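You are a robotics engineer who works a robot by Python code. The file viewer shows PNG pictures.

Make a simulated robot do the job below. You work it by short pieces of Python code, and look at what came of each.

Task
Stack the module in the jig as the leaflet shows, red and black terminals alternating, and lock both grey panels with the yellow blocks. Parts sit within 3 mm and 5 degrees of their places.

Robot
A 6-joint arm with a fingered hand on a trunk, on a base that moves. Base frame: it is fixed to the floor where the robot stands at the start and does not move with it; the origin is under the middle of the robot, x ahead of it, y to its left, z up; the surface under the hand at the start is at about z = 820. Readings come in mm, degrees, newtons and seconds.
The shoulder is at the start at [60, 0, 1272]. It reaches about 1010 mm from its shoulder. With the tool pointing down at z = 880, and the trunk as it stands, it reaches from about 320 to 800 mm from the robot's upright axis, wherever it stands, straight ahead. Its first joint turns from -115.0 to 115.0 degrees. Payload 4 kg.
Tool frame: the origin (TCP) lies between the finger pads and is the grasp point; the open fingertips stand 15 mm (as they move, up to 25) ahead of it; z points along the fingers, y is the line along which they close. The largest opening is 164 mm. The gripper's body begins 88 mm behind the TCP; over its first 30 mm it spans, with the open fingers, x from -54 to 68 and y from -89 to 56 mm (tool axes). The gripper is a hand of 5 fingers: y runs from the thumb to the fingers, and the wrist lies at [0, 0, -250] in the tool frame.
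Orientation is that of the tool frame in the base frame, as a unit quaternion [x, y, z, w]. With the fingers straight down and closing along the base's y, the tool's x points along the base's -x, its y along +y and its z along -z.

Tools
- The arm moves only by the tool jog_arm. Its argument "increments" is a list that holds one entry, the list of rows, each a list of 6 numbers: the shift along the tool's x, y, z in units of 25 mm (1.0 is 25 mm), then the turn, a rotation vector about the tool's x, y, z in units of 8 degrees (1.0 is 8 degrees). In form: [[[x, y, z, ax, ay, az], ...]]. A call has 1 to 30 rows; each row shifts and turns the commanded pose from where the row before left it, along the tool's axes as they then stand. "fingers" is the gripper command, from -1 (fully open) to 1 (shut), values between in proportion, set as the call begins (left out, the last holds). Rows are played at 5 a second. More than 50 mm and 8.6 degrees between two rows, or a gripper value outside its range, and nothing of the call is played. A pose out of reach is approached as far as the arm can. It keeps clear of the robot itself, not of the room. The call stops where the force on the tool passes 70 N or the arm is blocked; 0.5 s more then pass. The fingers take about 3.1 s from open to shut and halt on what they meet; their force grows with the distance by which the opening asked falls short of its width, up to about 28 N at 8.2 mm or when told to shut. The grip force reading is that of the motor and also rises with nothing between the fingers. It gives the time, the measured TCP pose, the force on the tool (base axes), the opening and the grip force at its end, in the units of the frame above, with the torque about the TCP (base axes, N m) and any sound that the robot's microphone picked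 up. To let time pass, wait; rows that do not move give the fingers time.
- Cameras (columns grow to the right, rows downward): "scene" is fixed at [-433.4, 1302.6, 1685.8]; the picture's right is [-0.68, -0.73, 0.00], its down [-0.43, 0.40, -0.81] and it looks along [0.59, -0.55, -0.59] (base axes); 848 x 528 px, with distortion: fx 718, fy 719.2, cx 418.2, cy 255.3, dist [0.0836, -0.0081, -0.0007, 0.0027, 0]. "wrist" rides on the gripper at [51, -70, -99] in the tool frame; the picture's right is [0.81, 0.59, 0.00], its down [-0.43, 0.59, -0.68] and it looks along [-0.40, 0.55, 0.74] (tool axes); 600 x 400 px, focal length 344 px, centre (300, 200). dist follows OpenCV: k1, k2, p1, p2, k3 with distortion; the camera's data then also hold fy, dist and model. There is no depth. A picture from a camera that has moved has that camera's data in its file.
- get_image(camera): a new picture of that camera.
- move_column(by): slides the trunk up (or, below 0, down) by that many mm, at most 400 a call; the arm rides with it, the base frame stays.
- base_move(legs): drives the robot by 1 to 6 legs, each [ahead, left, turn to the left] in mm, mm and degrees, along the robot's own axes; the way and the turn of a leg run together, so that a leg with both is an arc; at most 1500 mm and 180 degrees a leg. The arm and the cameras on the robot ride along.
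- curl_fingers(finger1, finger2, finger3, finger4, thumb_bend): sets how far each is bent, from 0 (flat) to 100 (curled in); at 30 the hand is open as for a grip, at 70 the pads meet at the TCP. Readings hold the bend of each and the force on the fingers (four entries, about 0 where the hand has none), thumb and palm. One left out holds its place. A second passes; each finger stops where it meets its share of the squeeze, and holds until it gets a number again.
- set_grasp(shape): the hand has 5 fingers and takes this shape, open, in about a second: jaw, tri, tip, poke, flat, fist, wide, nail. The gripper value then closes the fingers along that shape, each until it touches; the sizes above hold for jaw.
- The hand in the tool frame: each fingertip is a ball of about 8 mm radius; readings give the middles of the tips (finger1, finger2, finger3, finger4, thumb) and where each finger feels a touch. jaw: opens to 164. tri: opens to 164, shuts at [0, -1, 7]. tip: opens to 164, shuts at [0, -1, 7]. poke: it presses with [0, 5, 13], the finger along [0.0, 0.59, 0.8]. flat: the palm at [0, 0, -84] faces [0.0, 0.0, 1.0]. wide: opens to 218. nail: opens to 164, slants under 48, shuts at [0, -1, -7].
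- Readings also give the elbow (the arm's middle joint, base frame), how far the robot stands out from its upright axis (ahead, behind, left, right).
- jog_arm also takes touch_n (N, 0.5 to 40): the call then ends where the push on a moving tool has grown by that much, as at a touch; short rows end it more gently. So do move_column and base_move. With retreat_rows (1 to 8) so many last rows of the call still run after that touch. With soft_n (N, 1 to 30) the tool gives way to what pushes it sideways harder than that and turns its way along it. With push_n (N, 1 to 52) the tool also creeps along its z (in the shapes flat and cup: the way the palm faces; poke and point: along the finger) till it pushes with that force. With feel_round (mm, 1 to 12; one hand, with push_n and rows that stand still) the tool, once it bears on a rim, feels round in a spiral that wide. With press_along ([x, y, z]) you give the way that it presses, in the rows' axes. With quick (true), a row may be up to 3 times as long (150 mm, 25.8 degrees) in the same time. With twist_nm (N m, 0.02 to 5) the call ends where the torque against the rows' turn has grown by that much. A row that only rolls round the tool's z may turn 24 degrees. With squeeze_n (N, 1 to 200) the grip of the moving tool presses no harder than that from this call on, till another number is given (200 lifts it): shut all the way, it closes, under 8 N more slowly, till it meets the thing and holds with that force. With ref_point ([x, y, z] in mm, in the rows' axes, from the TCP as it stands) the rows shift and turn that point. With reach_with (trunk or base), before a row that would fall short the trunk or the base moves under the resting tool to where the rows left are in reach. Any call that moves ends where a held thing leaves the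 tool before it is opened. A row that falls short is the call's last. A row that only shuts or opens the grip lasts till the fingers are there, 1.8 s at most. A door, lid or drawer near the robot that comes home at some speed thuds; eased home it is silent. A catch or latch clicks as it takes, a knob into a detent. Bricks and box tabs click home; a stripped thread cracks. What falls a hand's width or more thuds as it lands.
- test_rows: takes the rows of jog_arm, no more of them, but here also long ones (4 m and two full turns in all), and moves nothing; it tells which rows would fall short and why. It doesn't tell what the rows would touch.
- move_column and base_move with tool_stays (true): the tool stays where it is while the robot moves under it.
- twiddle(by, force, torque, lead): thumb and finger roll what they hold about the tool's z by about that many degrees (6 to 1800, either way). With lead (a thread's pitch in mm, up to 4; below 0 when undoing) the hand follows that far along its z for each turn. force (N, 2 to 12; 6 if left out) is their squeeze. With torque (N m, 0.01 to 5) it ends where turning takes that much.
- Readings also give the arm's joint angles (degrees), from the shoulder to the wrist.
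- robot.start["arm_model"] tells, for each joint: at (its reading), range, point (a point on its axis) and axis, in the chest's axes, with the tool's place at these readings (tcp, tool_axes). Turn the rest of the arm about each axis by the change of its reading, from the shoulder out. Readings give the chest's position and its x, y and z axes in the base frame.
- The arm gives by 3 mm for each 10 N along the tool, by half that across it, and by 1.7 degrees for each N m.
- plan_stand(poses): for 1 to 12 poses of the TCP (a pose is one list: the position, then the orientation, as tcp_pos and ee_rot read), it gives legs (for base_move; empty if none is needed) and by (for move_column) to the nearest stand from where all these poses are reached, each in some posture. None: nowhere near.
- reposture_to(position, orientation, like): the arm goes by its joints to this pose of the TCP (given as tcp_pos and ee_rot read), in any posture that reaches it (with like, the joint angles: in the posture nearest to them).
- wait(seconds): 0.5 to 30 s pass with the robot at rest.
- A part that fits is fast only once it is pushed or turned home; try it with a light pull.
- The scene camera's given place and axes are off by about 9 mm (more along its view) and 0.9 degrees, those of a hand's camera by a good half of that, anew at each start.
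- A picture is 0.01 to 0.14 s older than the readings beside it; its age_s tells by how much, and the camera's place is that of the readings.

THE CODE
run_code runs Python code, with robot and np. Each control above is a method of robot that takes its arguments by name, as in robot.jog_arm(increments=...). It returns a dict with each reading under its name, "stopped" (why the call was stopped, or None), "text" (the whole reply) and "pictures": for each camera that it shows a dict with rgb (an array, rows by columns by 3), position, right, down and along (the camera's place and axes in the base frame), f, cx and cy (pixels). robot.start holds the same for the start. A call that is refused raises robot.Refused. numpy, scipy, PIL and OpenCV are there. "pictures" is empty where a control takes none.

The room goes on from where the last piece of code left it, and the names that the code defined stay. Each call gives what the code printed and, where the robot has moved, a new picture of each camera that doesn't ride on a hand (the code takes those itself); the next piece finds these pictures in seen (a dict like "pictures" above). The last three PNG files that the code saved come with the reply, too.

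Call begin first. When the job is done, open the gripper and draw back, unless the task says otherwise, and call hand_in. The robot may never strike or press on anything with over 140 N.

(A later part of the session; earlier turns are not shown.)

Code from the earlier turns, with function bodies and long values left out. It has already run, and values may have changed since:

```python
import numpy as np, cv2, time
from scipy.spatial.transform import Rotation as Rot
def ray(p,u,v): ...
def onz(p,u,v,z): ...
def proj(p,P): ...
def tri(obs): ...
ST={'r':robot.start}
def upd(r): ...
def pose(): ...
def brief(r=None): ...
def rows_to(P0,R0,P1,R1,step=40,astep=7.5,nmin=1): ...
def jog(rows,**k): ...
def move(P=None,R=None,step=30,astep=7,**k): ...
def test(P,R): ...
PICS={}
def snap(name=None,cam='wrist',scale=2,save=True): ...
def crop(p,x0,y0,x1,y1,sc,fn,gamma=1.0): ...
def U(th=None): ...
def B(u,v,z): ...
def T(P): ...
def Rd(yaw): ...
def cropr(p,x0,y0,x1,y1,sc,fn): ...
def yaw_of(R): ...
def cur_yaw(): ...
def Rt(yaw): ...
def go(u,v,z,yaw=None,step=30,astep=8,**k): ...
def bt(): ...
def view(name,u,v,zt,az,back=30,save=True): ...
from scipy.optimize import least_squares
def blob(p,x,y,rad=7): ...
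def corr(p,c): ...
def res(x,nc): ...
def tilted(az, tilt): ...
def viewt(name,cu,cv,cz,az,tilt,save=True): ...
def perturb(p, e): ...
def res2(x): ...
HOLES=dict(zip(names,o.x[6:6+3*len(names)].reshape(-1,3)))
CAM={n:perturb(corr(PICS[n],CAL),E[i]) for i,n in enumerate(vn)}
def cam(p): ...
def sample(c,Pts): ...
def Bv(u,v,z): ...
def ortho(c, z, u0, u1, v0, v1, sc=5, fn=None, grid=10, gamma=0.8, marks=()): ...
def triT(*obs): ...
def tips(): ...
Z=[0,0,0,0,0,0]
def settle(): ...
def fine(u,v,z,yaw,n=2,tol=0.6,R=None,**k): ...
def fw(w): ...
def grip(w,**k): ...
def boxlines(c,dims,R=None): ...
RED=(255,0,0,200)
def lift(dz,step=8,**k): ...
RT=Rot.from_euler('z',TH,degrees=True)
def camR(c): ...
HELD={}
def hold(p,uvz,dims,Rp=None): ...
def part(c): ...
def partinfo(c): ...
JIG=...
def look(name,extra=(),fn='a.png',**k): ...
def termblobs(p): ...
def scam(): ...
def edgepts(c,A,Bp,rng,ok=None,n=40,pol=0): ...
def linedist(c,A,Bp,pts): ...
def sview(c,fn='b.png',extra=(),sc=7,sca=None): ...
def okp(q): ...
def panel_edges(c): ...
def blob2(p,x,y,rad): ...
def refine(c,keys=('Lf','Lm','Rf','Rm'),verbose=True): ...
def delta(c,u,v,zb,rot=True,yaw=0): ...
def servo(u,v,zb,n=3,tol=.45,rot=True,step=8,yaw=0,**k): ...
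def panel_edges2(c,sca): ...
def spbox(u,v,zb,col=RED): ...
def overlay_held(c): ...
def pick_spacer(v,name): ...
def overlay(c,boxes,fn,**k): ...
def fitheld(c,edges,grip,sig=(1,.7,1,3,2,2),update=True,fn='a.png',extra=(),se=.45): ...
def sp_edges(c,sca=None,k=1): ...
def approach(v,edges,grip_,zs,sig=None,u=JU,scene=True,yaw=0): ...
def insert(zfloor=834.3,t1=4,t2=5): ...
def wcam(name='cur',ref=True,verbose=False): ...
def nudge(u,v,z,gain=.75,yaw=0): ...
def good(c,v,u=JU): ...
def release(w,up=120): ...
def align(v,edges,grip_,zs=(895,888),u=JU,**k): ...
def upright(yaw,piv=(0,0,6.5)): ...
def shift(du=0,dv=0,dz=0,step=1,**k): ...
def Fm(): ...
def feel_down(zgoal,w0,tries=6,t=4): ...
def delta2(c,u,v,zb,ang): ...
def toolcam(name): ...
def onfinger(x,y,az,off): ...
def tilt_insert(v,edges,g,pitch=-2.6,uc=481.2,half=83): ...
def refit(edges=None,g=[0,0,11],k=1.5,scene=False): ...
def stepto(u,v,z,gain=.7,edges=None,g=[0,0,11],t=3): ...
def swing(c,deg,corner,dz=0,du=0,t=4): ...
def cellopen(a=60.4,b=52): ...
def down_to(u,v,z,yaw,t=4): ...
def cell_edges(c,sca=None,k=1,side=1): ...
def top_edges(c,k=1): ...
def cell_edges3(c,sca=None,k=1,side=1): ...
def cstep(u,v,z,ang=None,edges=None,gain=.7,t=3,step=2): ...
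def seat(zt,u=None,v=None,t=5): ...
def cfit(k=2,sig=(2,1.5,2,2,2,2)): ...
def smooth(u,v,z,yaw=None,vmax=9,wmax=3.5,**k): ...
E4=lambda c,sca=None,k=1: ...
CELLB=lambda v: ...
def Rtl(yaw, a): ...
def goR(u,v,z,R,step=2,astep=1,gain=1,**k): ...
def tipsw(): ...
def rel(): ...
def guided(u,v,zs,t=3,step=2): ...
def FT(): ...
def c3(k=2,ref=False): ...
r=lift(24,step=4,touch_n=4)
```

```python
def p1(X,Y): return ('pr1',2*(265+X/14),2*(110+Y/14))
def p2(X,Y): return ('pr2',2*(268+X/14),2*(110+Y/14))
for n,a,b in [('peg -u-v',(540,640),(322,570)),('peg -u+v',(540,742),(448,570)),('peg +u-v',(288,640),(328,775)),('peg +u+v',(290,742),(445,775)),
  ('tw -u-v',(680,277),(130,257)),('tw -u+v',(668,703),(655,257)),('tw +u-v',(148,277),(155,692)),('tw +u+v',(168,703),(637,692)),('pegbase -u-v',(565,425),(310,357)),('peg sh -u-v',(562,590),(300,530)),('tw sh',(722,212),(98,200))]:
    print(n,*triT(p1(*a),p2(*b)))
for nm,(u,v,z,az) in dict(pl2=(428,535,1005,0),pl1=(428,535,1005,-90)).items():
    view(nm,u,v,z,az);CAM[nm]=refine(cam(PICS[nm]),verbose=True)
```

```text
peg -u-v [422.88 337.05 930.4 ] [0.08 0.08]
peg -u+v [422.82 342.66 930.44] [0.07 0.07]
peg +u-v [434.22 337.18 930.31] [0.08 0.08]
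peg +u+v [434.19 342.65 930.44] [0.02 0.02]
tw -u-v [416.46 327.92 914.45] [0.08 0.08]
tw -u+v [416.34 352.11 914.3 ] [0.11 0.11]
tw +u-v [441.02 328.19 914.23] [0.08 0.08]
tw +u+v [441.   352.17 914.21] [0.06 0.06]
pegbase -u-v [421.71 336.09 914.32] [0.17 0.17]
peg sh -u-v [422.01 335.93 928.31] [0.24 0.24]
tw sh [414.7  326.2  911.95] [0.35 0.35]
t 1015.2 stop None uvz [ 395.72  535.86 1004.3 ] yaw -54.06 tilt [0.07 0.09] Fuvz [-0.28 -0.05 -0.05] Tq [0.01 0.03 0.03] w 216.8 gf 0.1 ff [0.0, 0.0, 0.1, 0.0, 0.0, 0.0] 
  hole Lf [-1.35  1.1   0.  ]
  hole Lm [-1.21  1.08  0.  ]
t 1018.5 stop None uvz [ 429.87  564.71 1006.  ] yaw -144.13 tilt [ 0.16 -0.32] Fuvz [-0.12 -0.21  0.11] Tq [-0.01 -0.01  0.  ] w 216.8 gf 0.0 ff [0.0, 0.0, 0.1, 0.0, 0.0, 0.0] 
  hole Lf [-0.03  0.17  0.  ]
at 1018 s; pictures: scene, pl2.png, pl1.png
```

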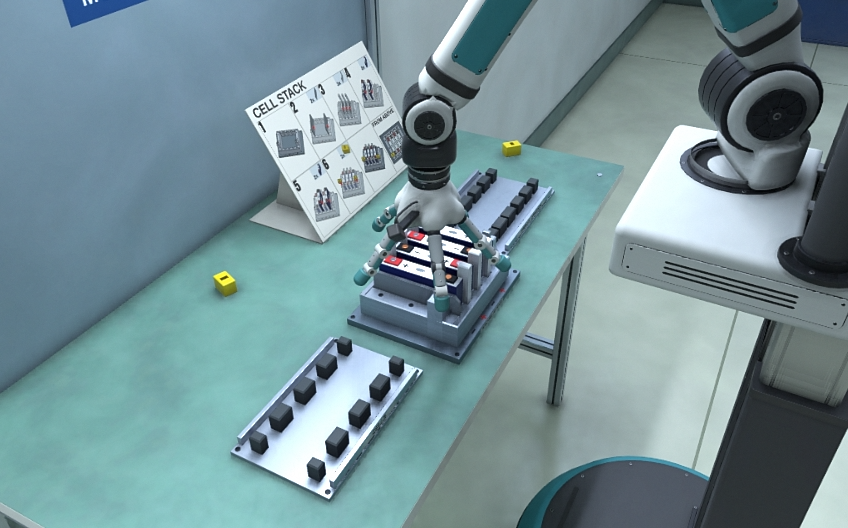

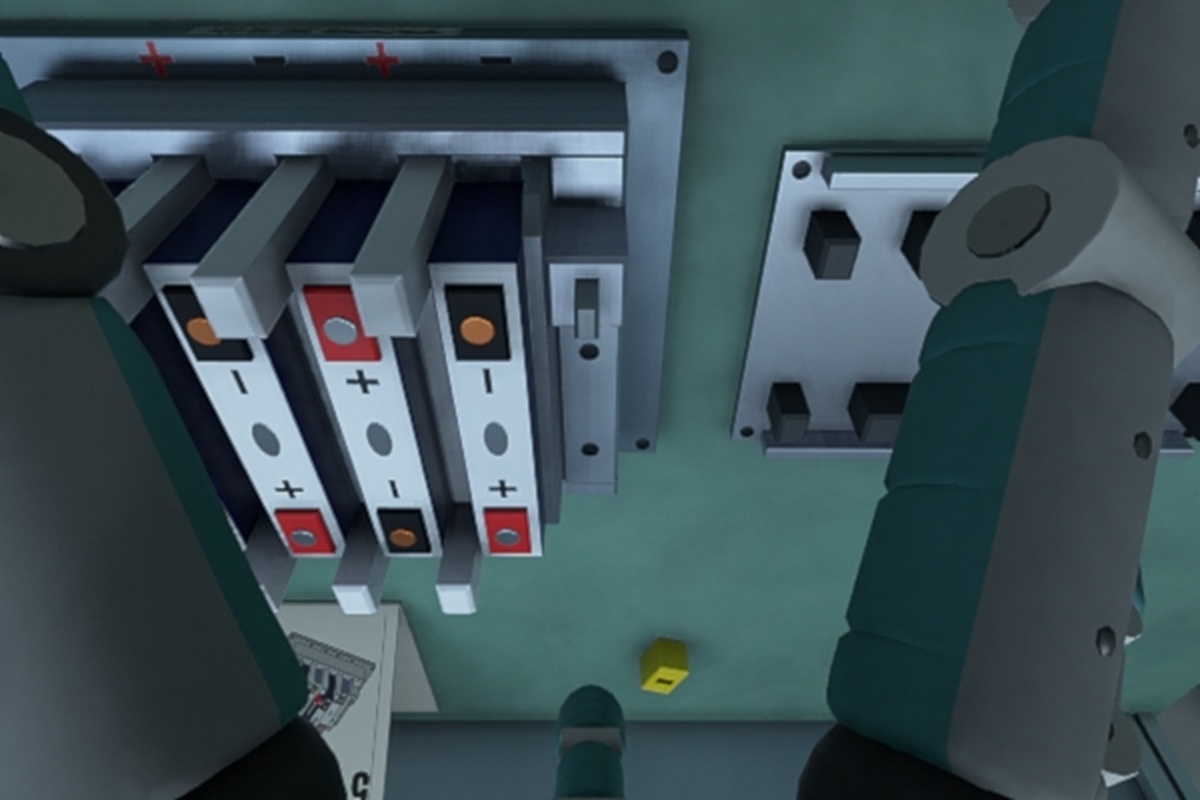

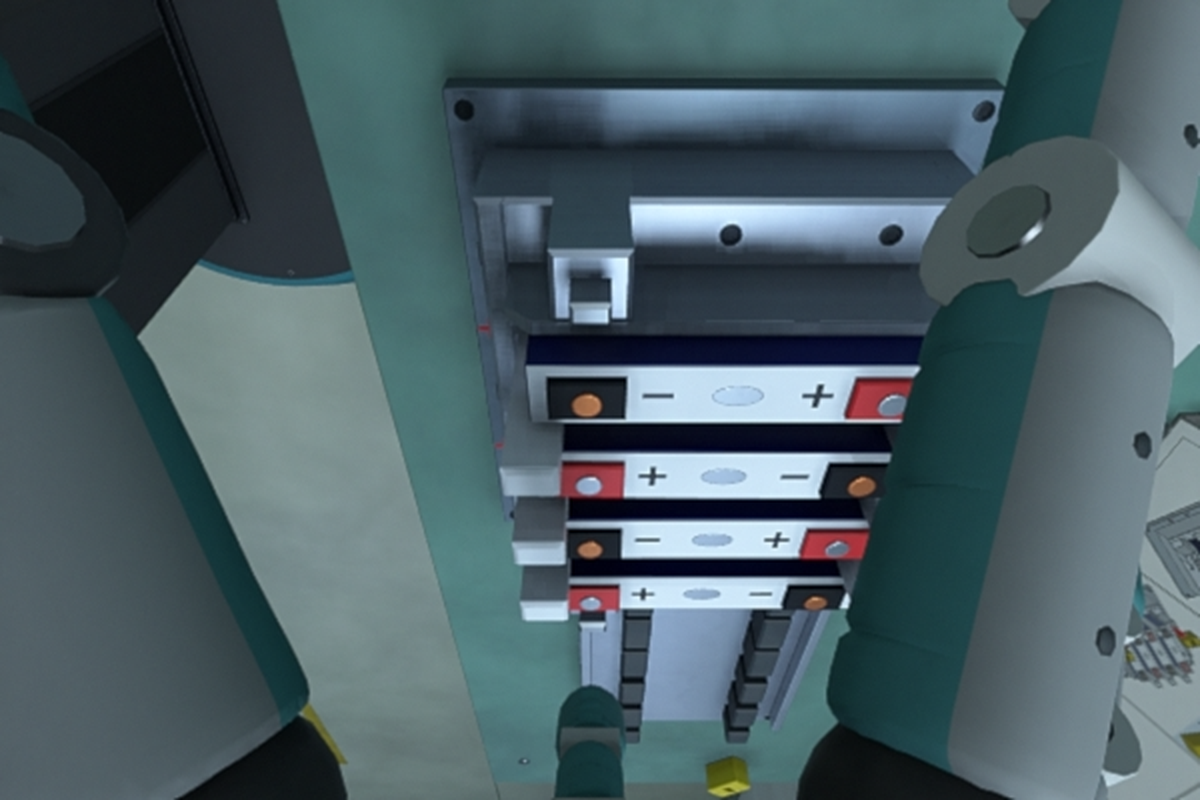

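```python
crop(PICS['pl1'],265,110,325,175,14,'a.png',gamma=.7)
crop(PICS['pl2'],258,110,328,175,14,'b.png',gamma=.7)
am=robot.start['arm_model']
print([ (j['range']) for j in am['joints']] if isinstance(am,dict) and 'joints' in am else am)
r=ST['r'];print(r['stands out'],r['robot x, y, heading'],r['trunk travel left (down, up)'],r['joint angles'],r['chest position'])
print(HOLES)
```

```text
{'at': [-33.61, 7.72, 0.0, 116.08, 0.1, 56.17, -56.51], 'range': [[-112.0, 112.0], [-18.0, 155.0], [0.0, 0.0], [2.0, 147.0], [-164.0, 164.0], [-81.0, 81.0], [-172.0, 172.0]], 'point': [[59.1, -1.9, -99.6], [59.0, -2.1, 0.4], [70.7, 5.6, 105.3], [130.3, 45.0, 344.8], [237.9, 116.5, 305.5], [428.3, 243.2, 152.9], [428.3, 243.5, 82.9]], 'axis': [[0.0008, 0.0016, -1.0], [-0.5536, 0.8328, 0.0009], [0.0, 0.0, 0.0], [-0.5536, 0.8328, 0.0009], [0.6925, 0.4609, -0.5549], [-0.5527, 0.8334, 0.0024], [0.0005, 0.0033, -1.0]], 'slides': [False, False, False, False, False, False, False], 'tcp': [428.4, 244.1, -97.1], 'tool_axes': [[-1.0, -0.0012, -0.0005], [-0.0012, 1.0, 0.0033], [0.0005, 0.0033, -1.0]]}
[558.0, 319.0, 321.0, 318.0] [-125.7, 345.3, 18.5] [-800.0, 190.0] [-28.6, 23.5, 0.0, 124.7, -0.7, 31.7, 82.7] [-125.6, 347.4, 1272.1]
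{'Lf': array([337.1 , 682.29, 878.94]), 'Lm': array([280.24, 662.7 , 878.92]), 'Rf': array([400.78, 497.52, 879.  ]), 'Rm': array([343.89, 477.9 , 879.04]), 'bLn': array([174.01, 657.27, 834.41]), 'bRf': array([450.2 , 483.52, 834.73]), 'cRf': array([344.1 , 780.05, 828.15]), 'cRn': array([196.  , 728.67, 828.59]), 'pLf': array([481.47, 436.82, 828.78]), 'pLn': array([317.66, 380.08, 828.58]), 'bRn': array([256.76, 416.91, 834.5 ]), 'bLf': array([367.45, 723.87, 834.5 ])}
at 1018 s; pictures: a.png, b.png
```

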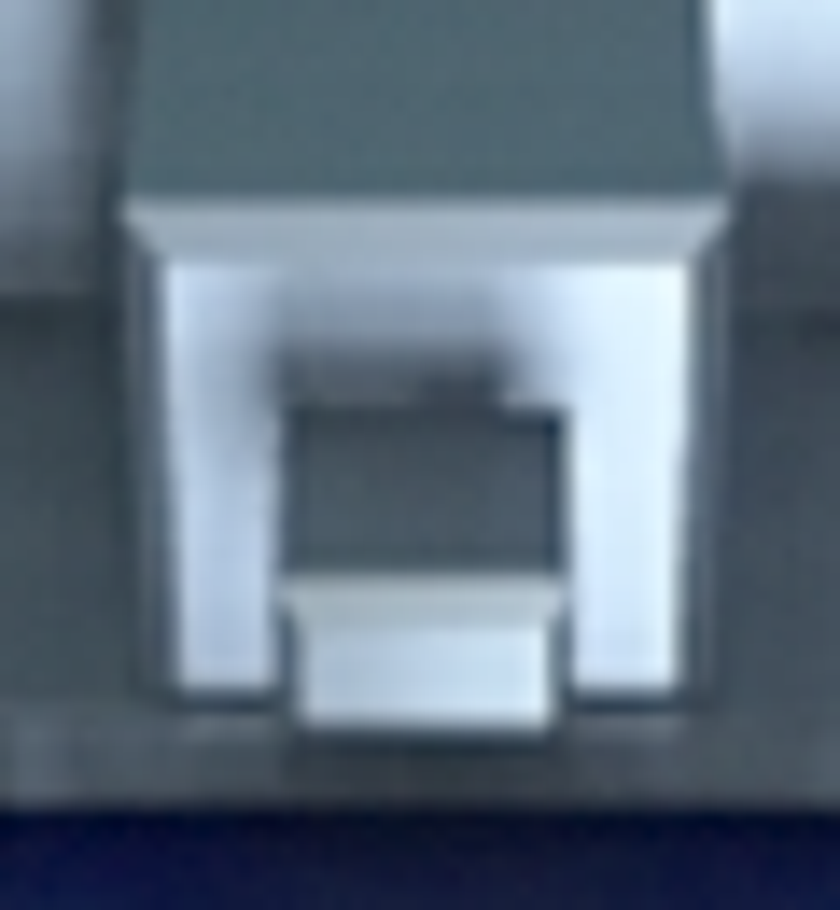

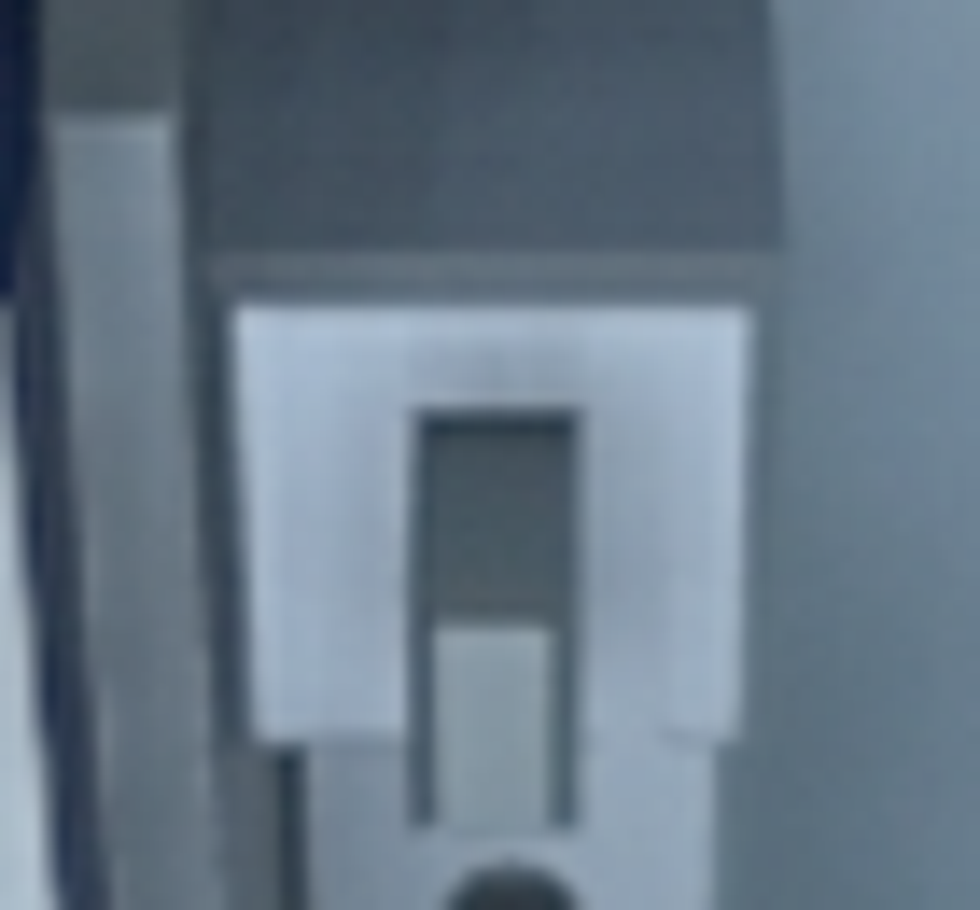

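```python
def p1(X,Y): return ('pl1',2*(265+X/14),2*(110+Y/14))
def p2(X,Y): return ('pl2',2*(258+X/14),2*(110+Y/14))
for n,a,b in [('peg -u+v',(300,625),(556,625)),('peg +u+v',(550,625),(553,828)),('peg -u-v',(302,725),(432,625)),('peg +u-v',(550,725),(436,828)),
   ('tw -u+v',(162,262),(752,307)),('tw +u-v',(678,690),(255,742))]:
    print(n,*triT(p1(*a),p2(*b)))
go(450,400,1080,-54);settle();bt()
r=upd(robot.base_move(legs=[[0,-250,0]]));print(r['stopped'],r['robot x, y, heading']);settle();bt()
print(T(np.array([*ST['r']['robot x, y, heading'][:2],0])))
```

```text
peg -u+v [423.05 538.21 930.69] [0. 0.]
peg +u+v [434.39 538.11 930.65] [0.09 0.09]
peg -u-v [423.03 532.65 930.72] [0.02 0.02]
peg +u-v [434.42 532.63 930.69] [0.03 0.03]
tw -u+v [416.42 547.25 914.52] [0.03 0.03]
tw +u-v [441.08 523.13 914.81] [0.04 0.04]
t 1021.9 stop None uvz [ 448.31  401.1  1078.3 ] yaw -54.02 tilt [-0.21  0.3 ] Fuvz [-0.16  0.45  0.17] Tq [0.02 0.03 0.  ] w 216.8 gf 0.0 ff [0.0, 0.0, 0.0, 0.0, 0.0, 0.0] 
None [-45.6, 113.5, 18.1]
t 1024.4 stop None uvz [ 446.51  151.38 1077.6 ] yaw -54.17 tilt [-0.21  0.3 ] Fuvz [-0.2  -0.27  0.04] Tq [ 0.01  0.04 -0.04] w 216.8 gf 0.0 ff [0.0, 0.1, 0.0, 0.1, 0.0, 0.0] 
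[ -6.17 121.85   0.  ]
at 1024 s; pictures: scene
```

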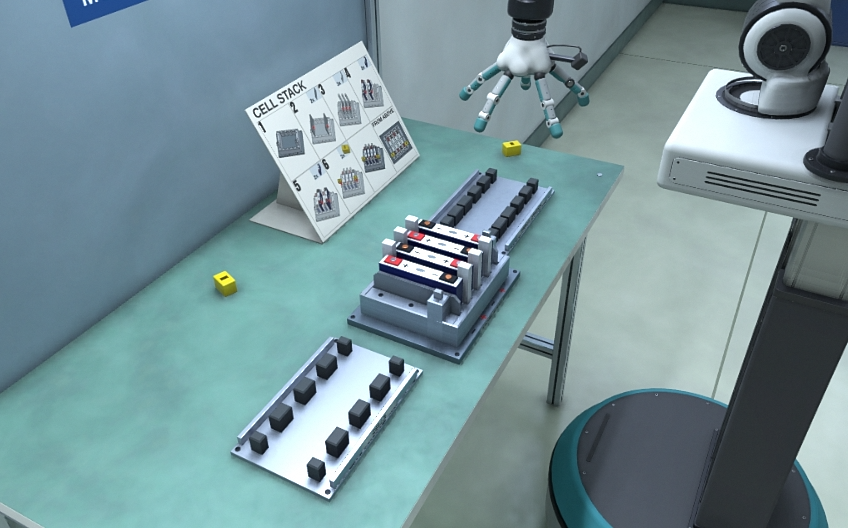

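```python
go(560,-130,1000,-90);
view('yb1',573,-149.5,900,-45,back=20)
view('yb2',573,-149.5,900,45,back=20)
print(ST['r']['joint angles'])
```

```text
t 1029.4 stop None uvz [ 556.95 -136.35  900.6 ] yaw -99.43 tilt [ 0.16 -0.04] Fuvz [-0.21 -0.21 -0.05] Tq [ 0.02 -0.03  0.  ] w 216.8 gf 0.1 ff [0.0, 0.0, 0.0, 0.0, 0.0, 0.0] 
t 1032.7 stop None uvz [ 560.77 -163.05  898.6 ] yaw -8.79 tilt [ 0.06 -0.25] Fuvz [ 0.14  0.32 -0.1 ] Tq [ 0.01 -0.01  0.02] w 216.8 gf 0.0 ff [0.1, 0.1, 0.1, 0.0, 0.0, 0.0] 
[28.4, 53.4, 0.0, 89.8, -0.2, 36.6, -110.0]
at 1033 s; pictures: scene, yb1.png, yb2.png
```

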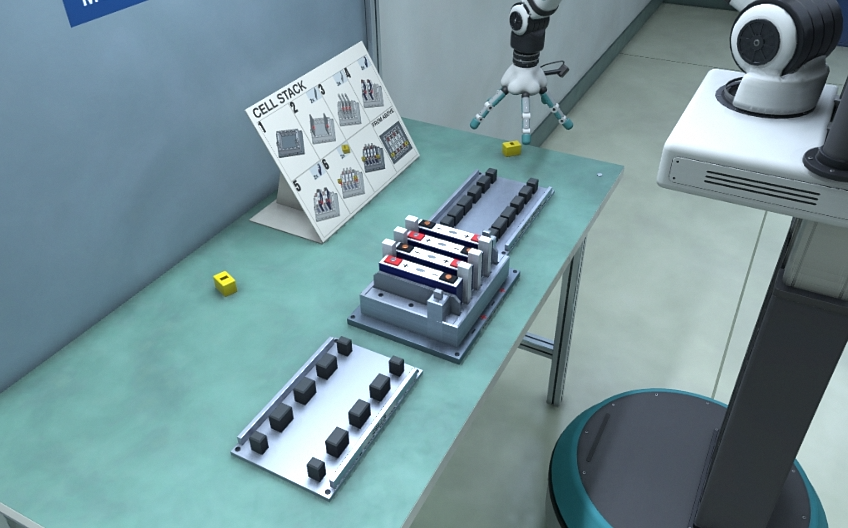

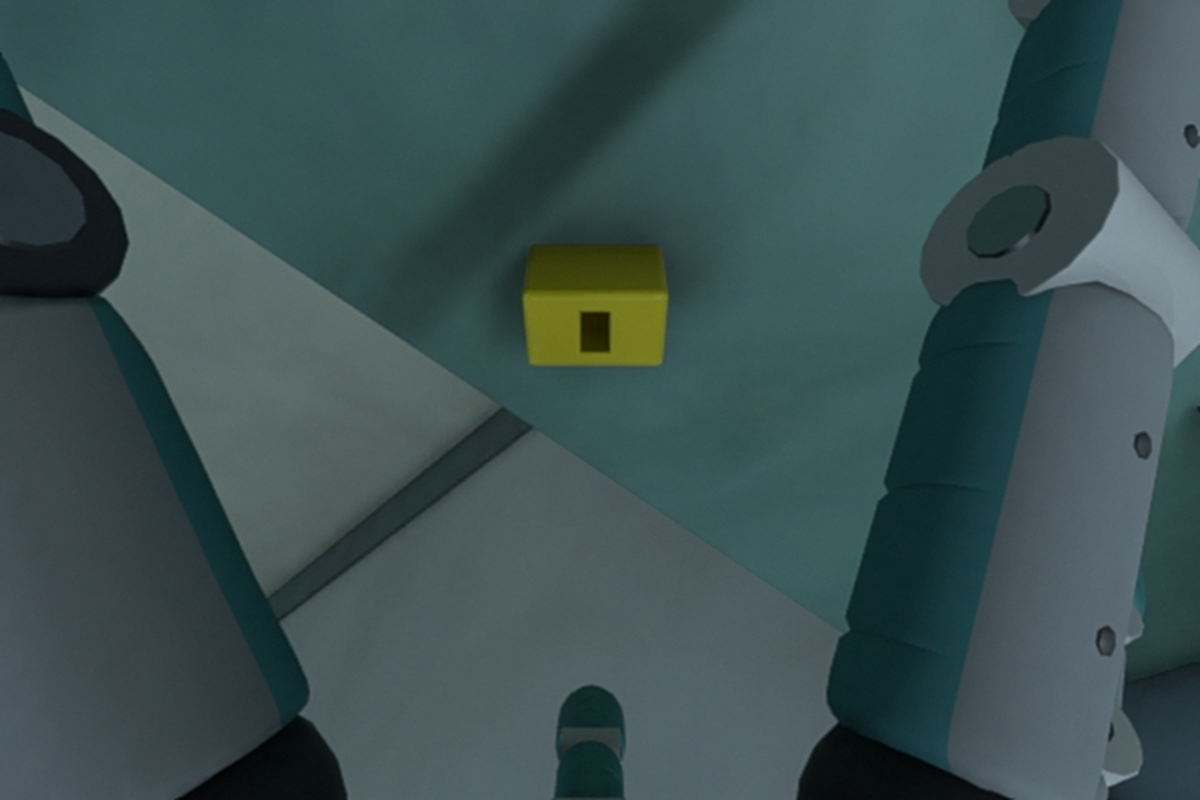

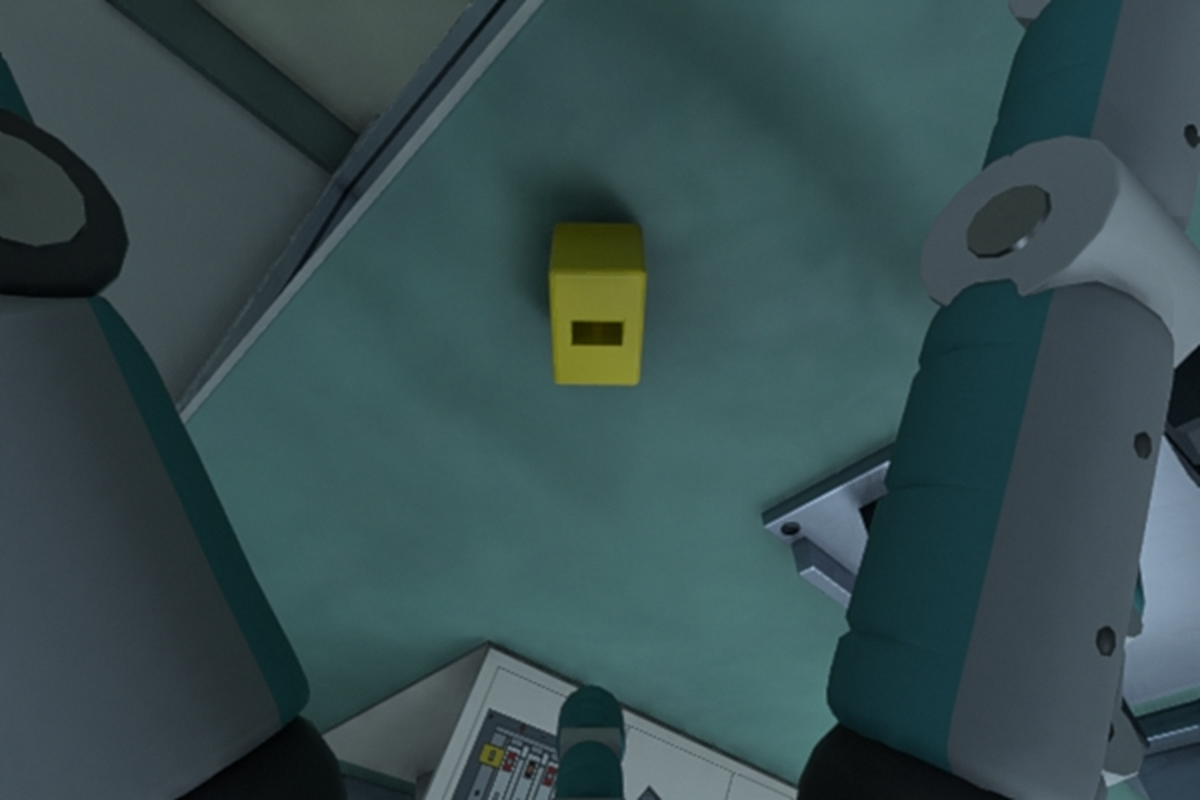

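```python
crop(PICS['yb1'],255,112,345,192,11,'a.png',gamma=.6)
crop(PICS['yb2'],260,105,340,200,10,'b.png',gamma=.6)
```

```text
at 1033 s; pictures: a.png, b.png
```

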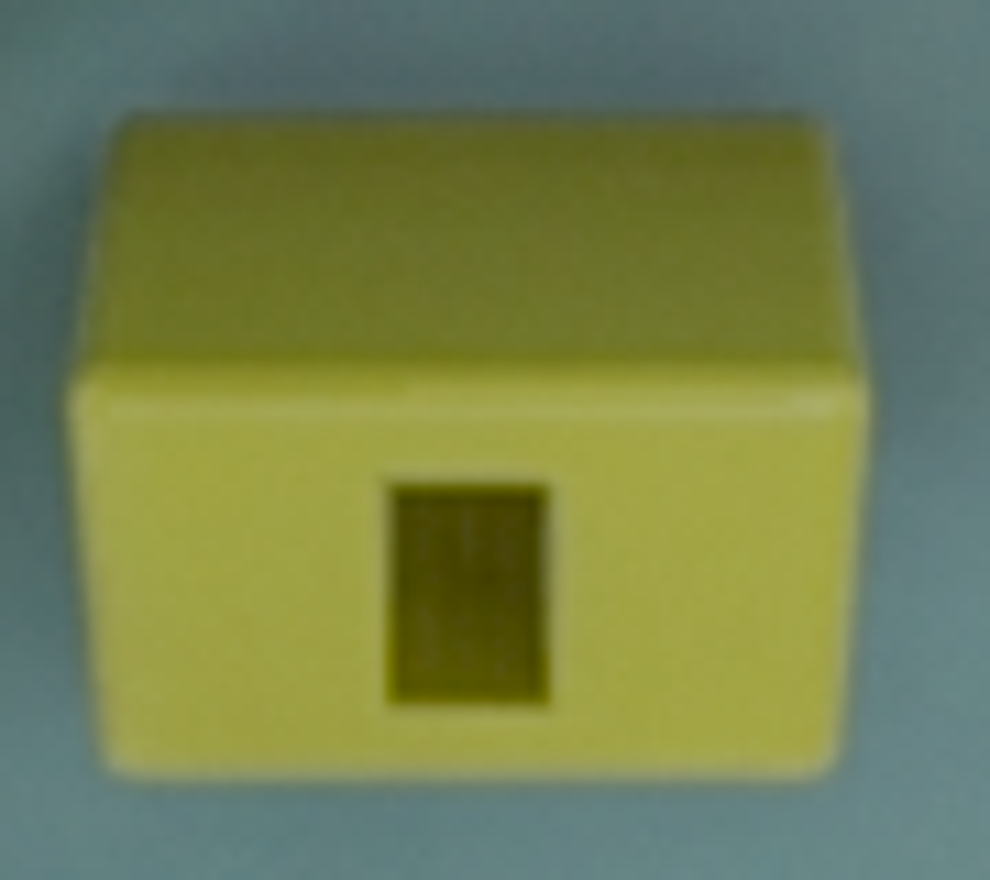

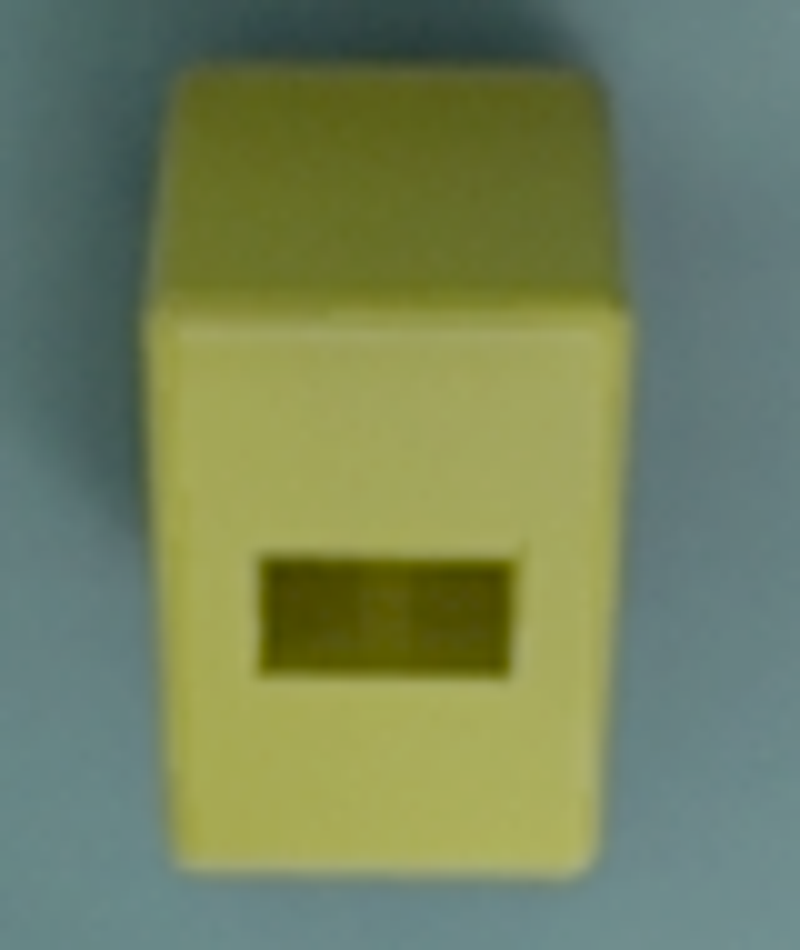

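```python
def p1(X,Y): return ('yb1',2*(255+X/11),2*(112+Y/11))
def p2(X,Y): return ('yb2',2*(260+X/10),2*(105+Y/10))
S=[]
for n,a,b in [('-a-b',(385,482),(518,555)),('+a-b',(553,482),(513,680)),('-a+b',(387,708),(256,553)),('+a+b',(552,708),(257,678))]:
    X,e=triT(p1(*a),p2(*b));S.append(X);print(n,X,e)
S=np.array(S);c0=S.mean(0);print(c0)
ea=np.array([1,1,0])/2**.5;eb=np.array([1,-1,0])/2**.5
def onb(p,z):
    X=T(onz(cam(p[0]),p[1]/2,p[2]/2,z))-c0;return np.array([X@ea,X@eb]).round(2)
zt=c0[2]
print('yb1 slot',[onb(p1(*q),zt) for q in [(385,482),(553,482),(387,708),(552,708)]])
print('yb2 slot',[onb(p2(*q),zt) for q in [(256,553),(518,555),(257,678),(513,680)]])
print('yb1 sides',[onb(p1(*q),zt-1.5) for q in [(70,420),(870,420),(98,740),(843,740)]],'far',[onb(p1(*q),zt-.6) for q in [(150,780),(800,780)]],'bottom',[onb(p1(*q),822.6) for q in [(150,115),(800,117)]])
print('yb2 sides',[onb(p2(*q),zt-1.5) for q in [(143,340),(634,340),(168,840),(603,840)]],'far',[onb(p2(*q),zt-.6) for q in [(200,875),(570,880)]],'bottom',[onb(p2(*q),822.6) for q in [(220,63),(560,66)]])
```

```text
-a-b [ 565.1  -147.12  846.65] [0.16 0.16]
+a-b [ 571.15 -141.03  846.8 ] [0.1 0.1]
-a+b [ 575.27 -157.52  846.82] [0.1 0.1]
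+a+b [ 581.59 -151.37  846.71] [0.09 0.09]
[ 573.28 -149.26  846.75]
yb1 slot [array([-4.16, -7.21]), array([ 4.38, -7.19]), array([-4.38,  7.41]), array([4.44, 7.43])]
yb2 slot [array([-4.47,  7.19]), array([-4.49, -7.4 ]), array([4.27, 7.31]), array([ 4.26, -7.38])]
yb1 sides [array([-20.08, -10.  ]), array([20.42, -9.9 ]), array([-20.18,  10.77]), array([20.3 , 10.87])] far [array([-17.43,  12.85]), array([18.01, 12.94])] bottom [array([-17.27, -14.44]), array([ 18.01, -14.24])]
yb2 sides [array([-17.24,  13.03]), array([-17.5 , -13.23]), array([17.76, 13.  ]), array([ 17.47, -13.23])] far [array([19.75, 11.09]), array([ 19.9 , -11.31])] bottom [array([-21.64,   9.76]), array([-21.65,  -9.81])]
at 1033 s; pictures: none, as the robot has not moved
```

```python
BD=(40,26,23.6)
go(573,-149.3,930,-135);upd(robot.set_grasp(shape='tri'));grip(40,squeeze_n=10)
g=c0+3*ea+2.3*eb
go(g[0],g[1],875,-135,step=12);fine(g[0],g[1],875,-135);bt();tips()
# block frame: x = long axis, y = short axis ; identity = long axis along u
Rb=RT*Rot.from_euler('z',45,degrees=True)
c=wcam(ref=False);hold('cur',(c0[0],c0[1],c0[2]-BD[2]/2),BD,Rb)
def bov(c,fn='a.png',extra=(),roi=None,sc=4):
    P,R=part(c);q=proj(c,P)[0].astype(int)
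    roi=roi or (max(0,q[0]-130),max(0,q[1]-120),min(600,q[0]+130),min(400,q[1]+90))
    overlay(c,[(P,BD,RED,R),(P+R.apply([0,0,BD[2]/2]),(8.7,14.6,0),RED,R)]+list(extra),fn,sc=sc,roi=roi)
bov(c)
print(JIG[:2])
```

```text
t 1044.6 stop None uvz [ 576.69 -148.76  874.6 ] yaw -135.15 tilt [-0.14  0.09] Fuvz [-0.63  0.13  0.01] Tq [-0.04 -0.04  0.02] w 40.9 gf 0.0 ff [0.1, 0.1, 0.1, 0.1, 0.0, 0.1] 
tri w 40.9 bend [0.0, 60.0, 60.0, 0.0, 60.0] tips [[110.9, -35.7, -10.6], [16.1, 22.6, 6.2], [-16.1, 22.9, 6.4], [-111.4, -35.9, -9.3], [0.1, -28.2, 6.8]]
[(array([256.27, 484.37, 878.9 ]), (9, 23.7, 0.01), (0, 255, 255, 200)), (array([242.57, 524.14, 878.9 ]), (9, 23.7, 0.01), (0, 255, 255, 200))]
at 1045 s; pictures: scene, a.png
```

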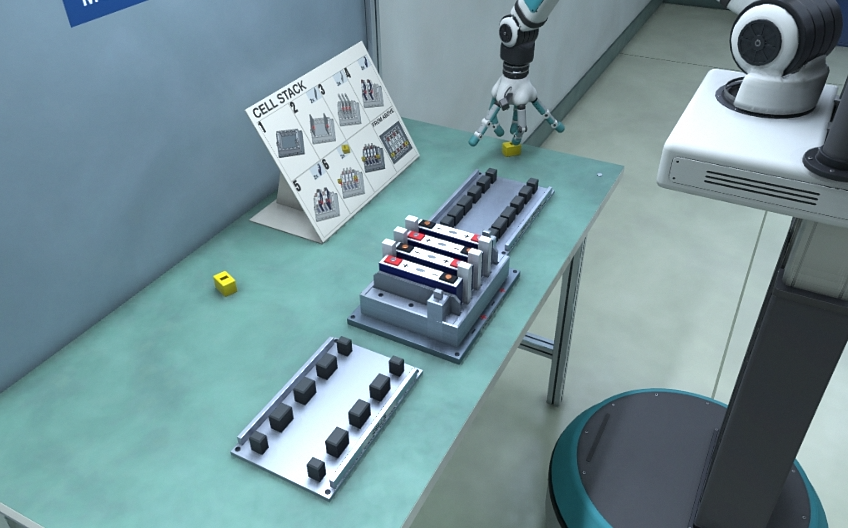

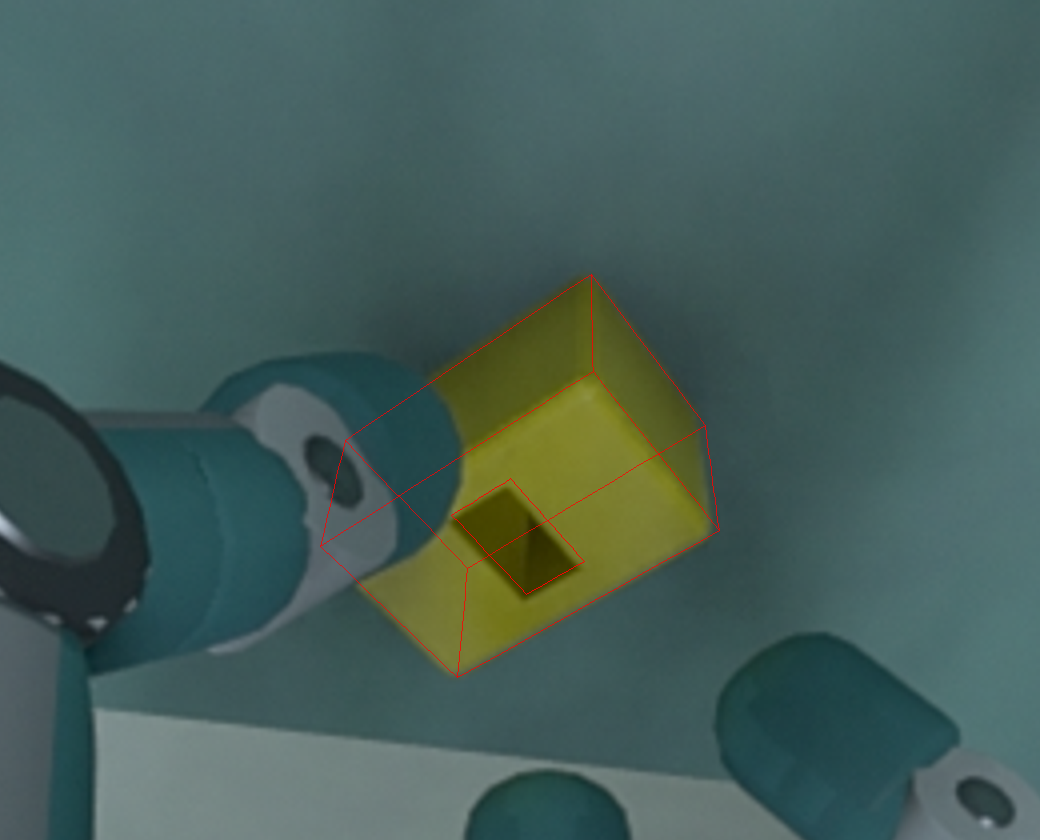

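```python
BD=(40,26,24.6)
def yel_ok(c):
    im=c['rgb'].astype(float);m=(np.minimum(im[...,0],im[...,1])-im[...,2])>18
    return m
def blk_edges(c,sca=None,k=1):
    x,y,z=BD[0]/2,BD[1]/2,BD[2]/2;i=.6;sx,sy=4.35,7.3
    im=c['rgb'].astype(float);Y=(np.minimum(im[...,0],im[...,1])-im[...,2])>14
    P,R=part(c)
    def near(q,r=3):
        a,b=int(q[0]),int(q[1]);return Y[max(0,b-r):b+r+1,max(0,a-r):a+r+1].mean()
    ok=lambda q:near(q,int(2+2*k))>.15
    okin=lambda q:near(q)>.8
    return [(c,[2,y-i,-z+i],[x-3,y-i,-z+i],3*k,lambda q:ok(q) and q[0]>287),(c,[x-i,-y+3,-z+i],[x-i,y-3,-z+i],3*k,ok),
      (c,[-x+3,-y+i,z-i],[x-3,-y+i,z-i],3*k,ok),(c,[x-i,-y+i,-z+3],[x-i,-y+i,z-3],3*k,ok),(c,[-x+i,-y+3,z-i],[-x+i,0,z-i],3*k,ok),
      (c,[sx,-sy+1.2,z],[sx,sy-1.2,z],2*k,okin),(c,[-sx,-sy+1.2,z],[-sx,sy-1.2,z],2*k,okin),(c,[-sx+1.2,-sy,z],[sx-1.2,-sy,z],2*k,okin),(c,[-sx+1.2,sy,z],[sx-1.2,sy,z],2*k,okin)]
def bfit(c=None,k=1.5,sig=(1,1,1,2,2,2),ref=False,extra=(),roi=None):
    c=c or wcam(ref=ref);fitheld(c,blk_edges(c,None,k),[0,0,6],sig=sig,se=.3);bov(c,extra=extra,roi=roi);return c
ok=down_to(g[0],g[1],847,-135);print(ok)
c=wcam(ref=False);hold('cur',(c0[0],c0[1],c0[2]-BD[2]/2),BD,Rb);bfit(c);bfit(c,k=1)
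```

```text
t 1049.2 stop None uvz [ 578.64 -150.17  846.6 ] yaw -135.15 tilt [-0.01 -0.47] Fuvz [ 0.24 -0.24  0.14] Tq [-0.   -0.01  0.  ] w 40.9 gf 0.0 ff [0.1, 0.0, 0.0, 0.1, 0.1, 0.0] 
True
fit [ 1.5   2.49  4.24  2.51 -1.12 -0.01] n [15, 40, 40, 40, 40, 40, 40, 40, 40] res [-0.21  0.6   0.74  0.82 -0.02 -0.38  0.36  0.1  -0.03]
part bottom [ 572.26 -145.62  826.41] [ 2.82 -0.08 44.98]
fit [ 0.23  0.3   0.35  0.29 -0.13 -0.46] n [15, 40, 40, 40, 40, 40, 40, 40, 40] res [-0.1   0.29  0.75  0.91  0.09 -0.3   0.4   0.1   0.01]
part bottom [ 572.18 -145.17  826.78] [ 3.14 -0.08 44.52]
at 1049 s; pictures: scene, a.png
```

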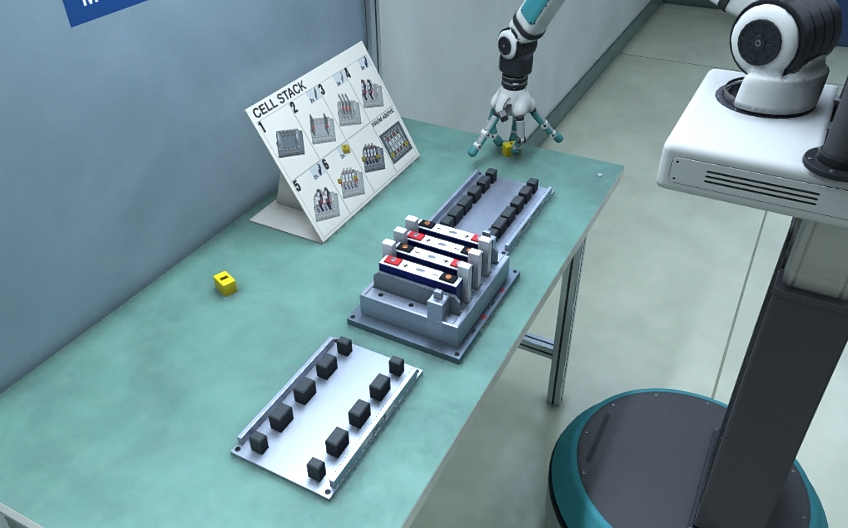

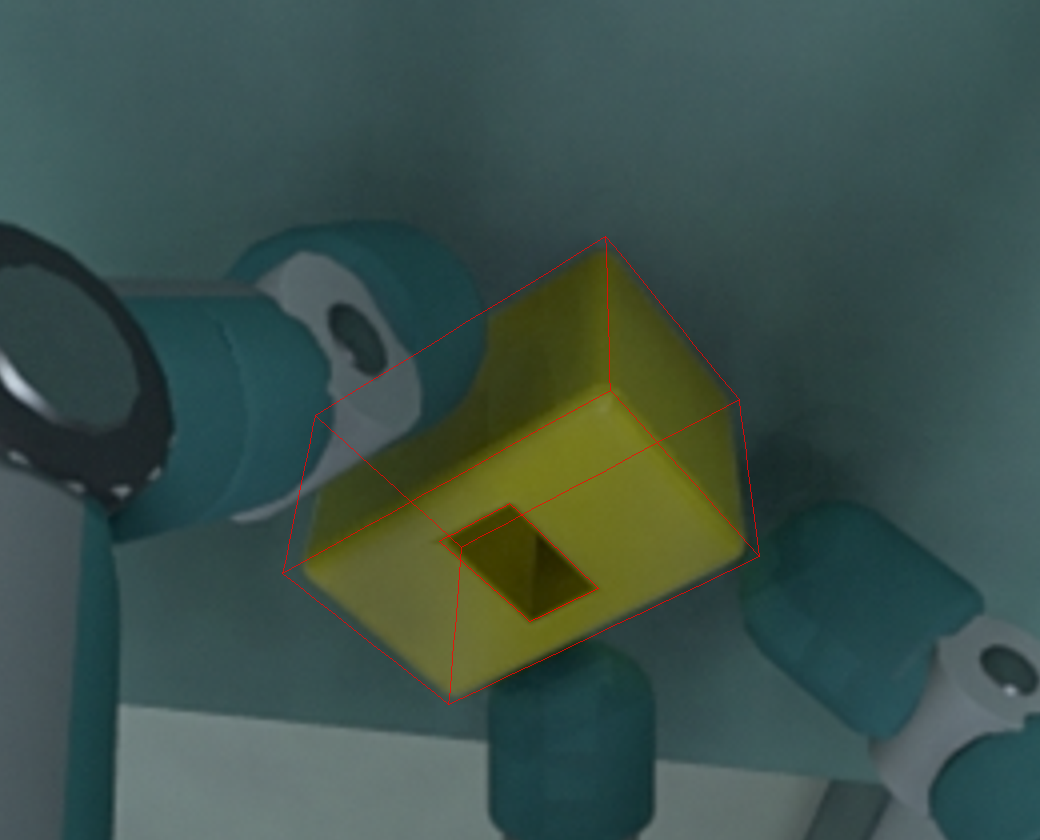

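```python
def bpts(c,P,R,k=1.5):
    E=blk_edges(c,None,k)
    return E,[np.array(edgepts(c,P+R.apply(A),P+R.apply(Bp),rng,ok)) for _,A,Bp,rng,ok in E]
BIAS=np.zeros(9)
def bfit(c=None,sig=(.7,.7,.15,1.5,1.5,1.5),ref=False,extra=(),roi=None,use=range(9),k=1.5,bias=True,show=True):
    c=c or wcam(ref=ref);P0,Rp=part(c);gp=np.array([0,0,6.])
    def pz(x):
        R=Rp*Rot.from_rotvec(np.radians(x[3:]));return P0+Rp.apply(gp+x[:3])-R.apply(gp),R
    x=np.zeros(6)
    for it in range(3):
        E,pts=bpts(c,*pz(x),k=k if it==0 else 1)
        def d(x):
            P,R=pz(x);return [(linedist(c,P+R.apply(e[1]),P+R.apply(e[2]),pt)-(BIAS[i] if bias else 0)) if len(pt)>=4 else np.zeros(0) for i,(e,pt) in enumerate(zip(E,pts))]
        W=[np.ones(len(q)) for q in d(x)]
        for kk in range(5):
            o=least_squares(lambda x:np.concatenate([di*np.sqrt(w*2/max(len(w),20))/.2 for i,(di,w) in enumerate(zip(d(x),W)) if i in use]+[x/np.array(sig)]),x);x=o.x
            W=[1/(1+(di/(1.2 if kk<2 else .5))**2) for di in d(x)]
    res=np.array([np.median(q) if len(q) else np.nan for q in d(x)])
    P,R=pz(x);Rc=camR(c);HELD.update(t=Rc.inv().apply(P-c['position']),R=Rc.inv()*R)
    print('fit',x,'n',[len(p) for p in pts],'res',res);print('block bottom',*binfo(c))
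    if show: bov(c,extra=extra,roi=roi)
    c['res']=res;return c
def binfo(c):
    P,R=part(c);bot=P+R.apply([0,0,-BD[2]/2]);Rr=RT.inv()*R
    z=Rr.apply([0,0,1]);xx=Rr.apply([1,0,0])
    return T(bot),np.degrees(z[:2]),np.degrees(np.arctan2(xx[1],xx[0]))
c=wcam(ref=False);hold('cur',(c0[0],c0[1],c0[2]-BD[2]/2),BD,Rb)
c=bfit(c,sig=(2,2,.01,.01,.01,.3),use=(5,6,7,8),bias=False)
BIAS=np.nan_to_num(c['res']);print(BIAS)
```

```text
fit [-1.14 -0.79  0.   -0.   -0.   -0.01] n [0, 0, 40, 40, 40, 40, 40, 40, 40] res [  nan   nan  0.75 -1.3  -0.6  -0.   -0.    0.1  -0.1 ]
block bottom [ 573.03 -150.62  822.15] [-0.  0.] 44.98801412345539
[ 0.    0.    0.75 -1.3  -0.6  -0.   -0.    0.1  -0.1 ]
at 1049 s; pictures: a.png
```

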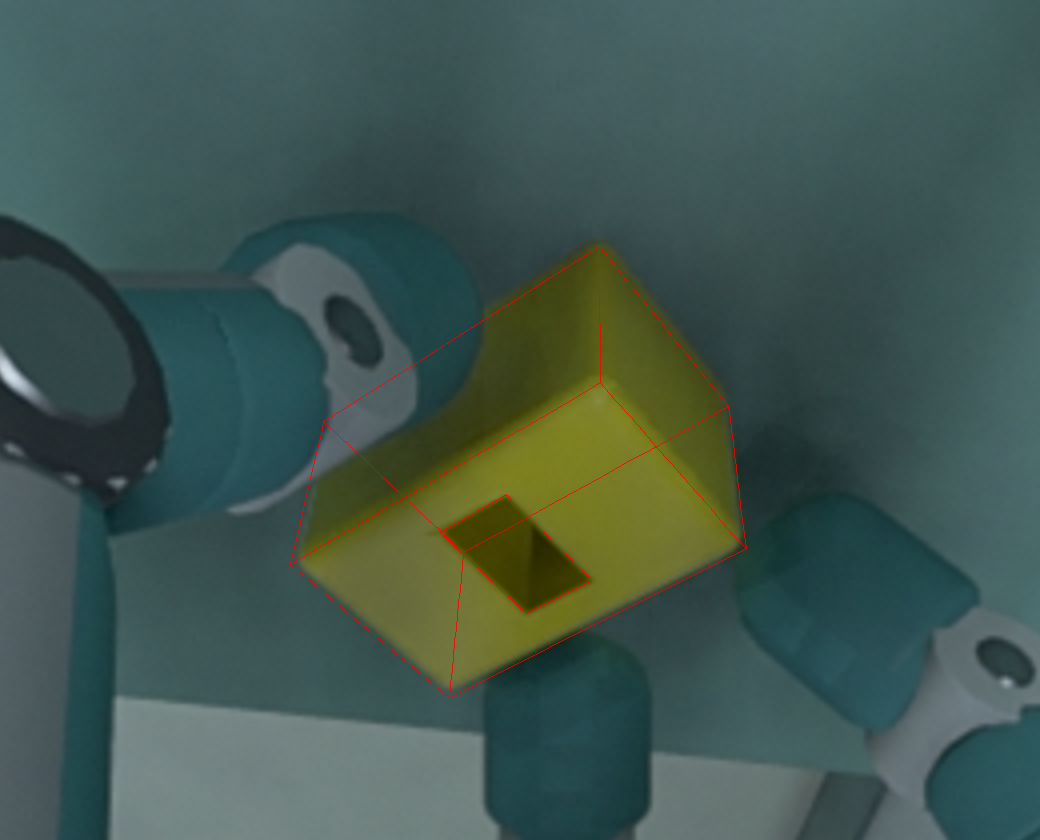

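```python
BD=(40,26,26)
c=wcam(ref=False);hold('cur',(c0[0],c0[1],848.2-13),BD,Rb)
c=bfit(c,sig=(2,2,.01,.01,.01,.3),use=(5,6,7,8),bias=False,k=2)
BIAS=np.nan_to_num(c['res']);print(BIAS)
Pn=T(pose()[0]);cb=binfo(c)[0];g=cb+3*ea+2.3*eb;print(g,Pn)
```

```text
fit [-0.26  0.23 -0.    0.   -0.   -0.02] n [16, 40, 40, 40, 40, 40, 40, 40, 40] res [-1.7   1.8   0.45 -0.5  -0.2  -0.2   0.2  -0.1  -0.  ]
block bottom [ 572.92 -149.28  822.2 ] [-0. -0.] 44.9771347122929
[-1.7   1.8   0.45 -0.5  -0.2  -0.2   0.2  -0.1  -0.  ]
[ 576.67 -148.78  822.2 ] [ 578.64 -150.17  846.6 ]
at 1049 s; pictures: a.png
```

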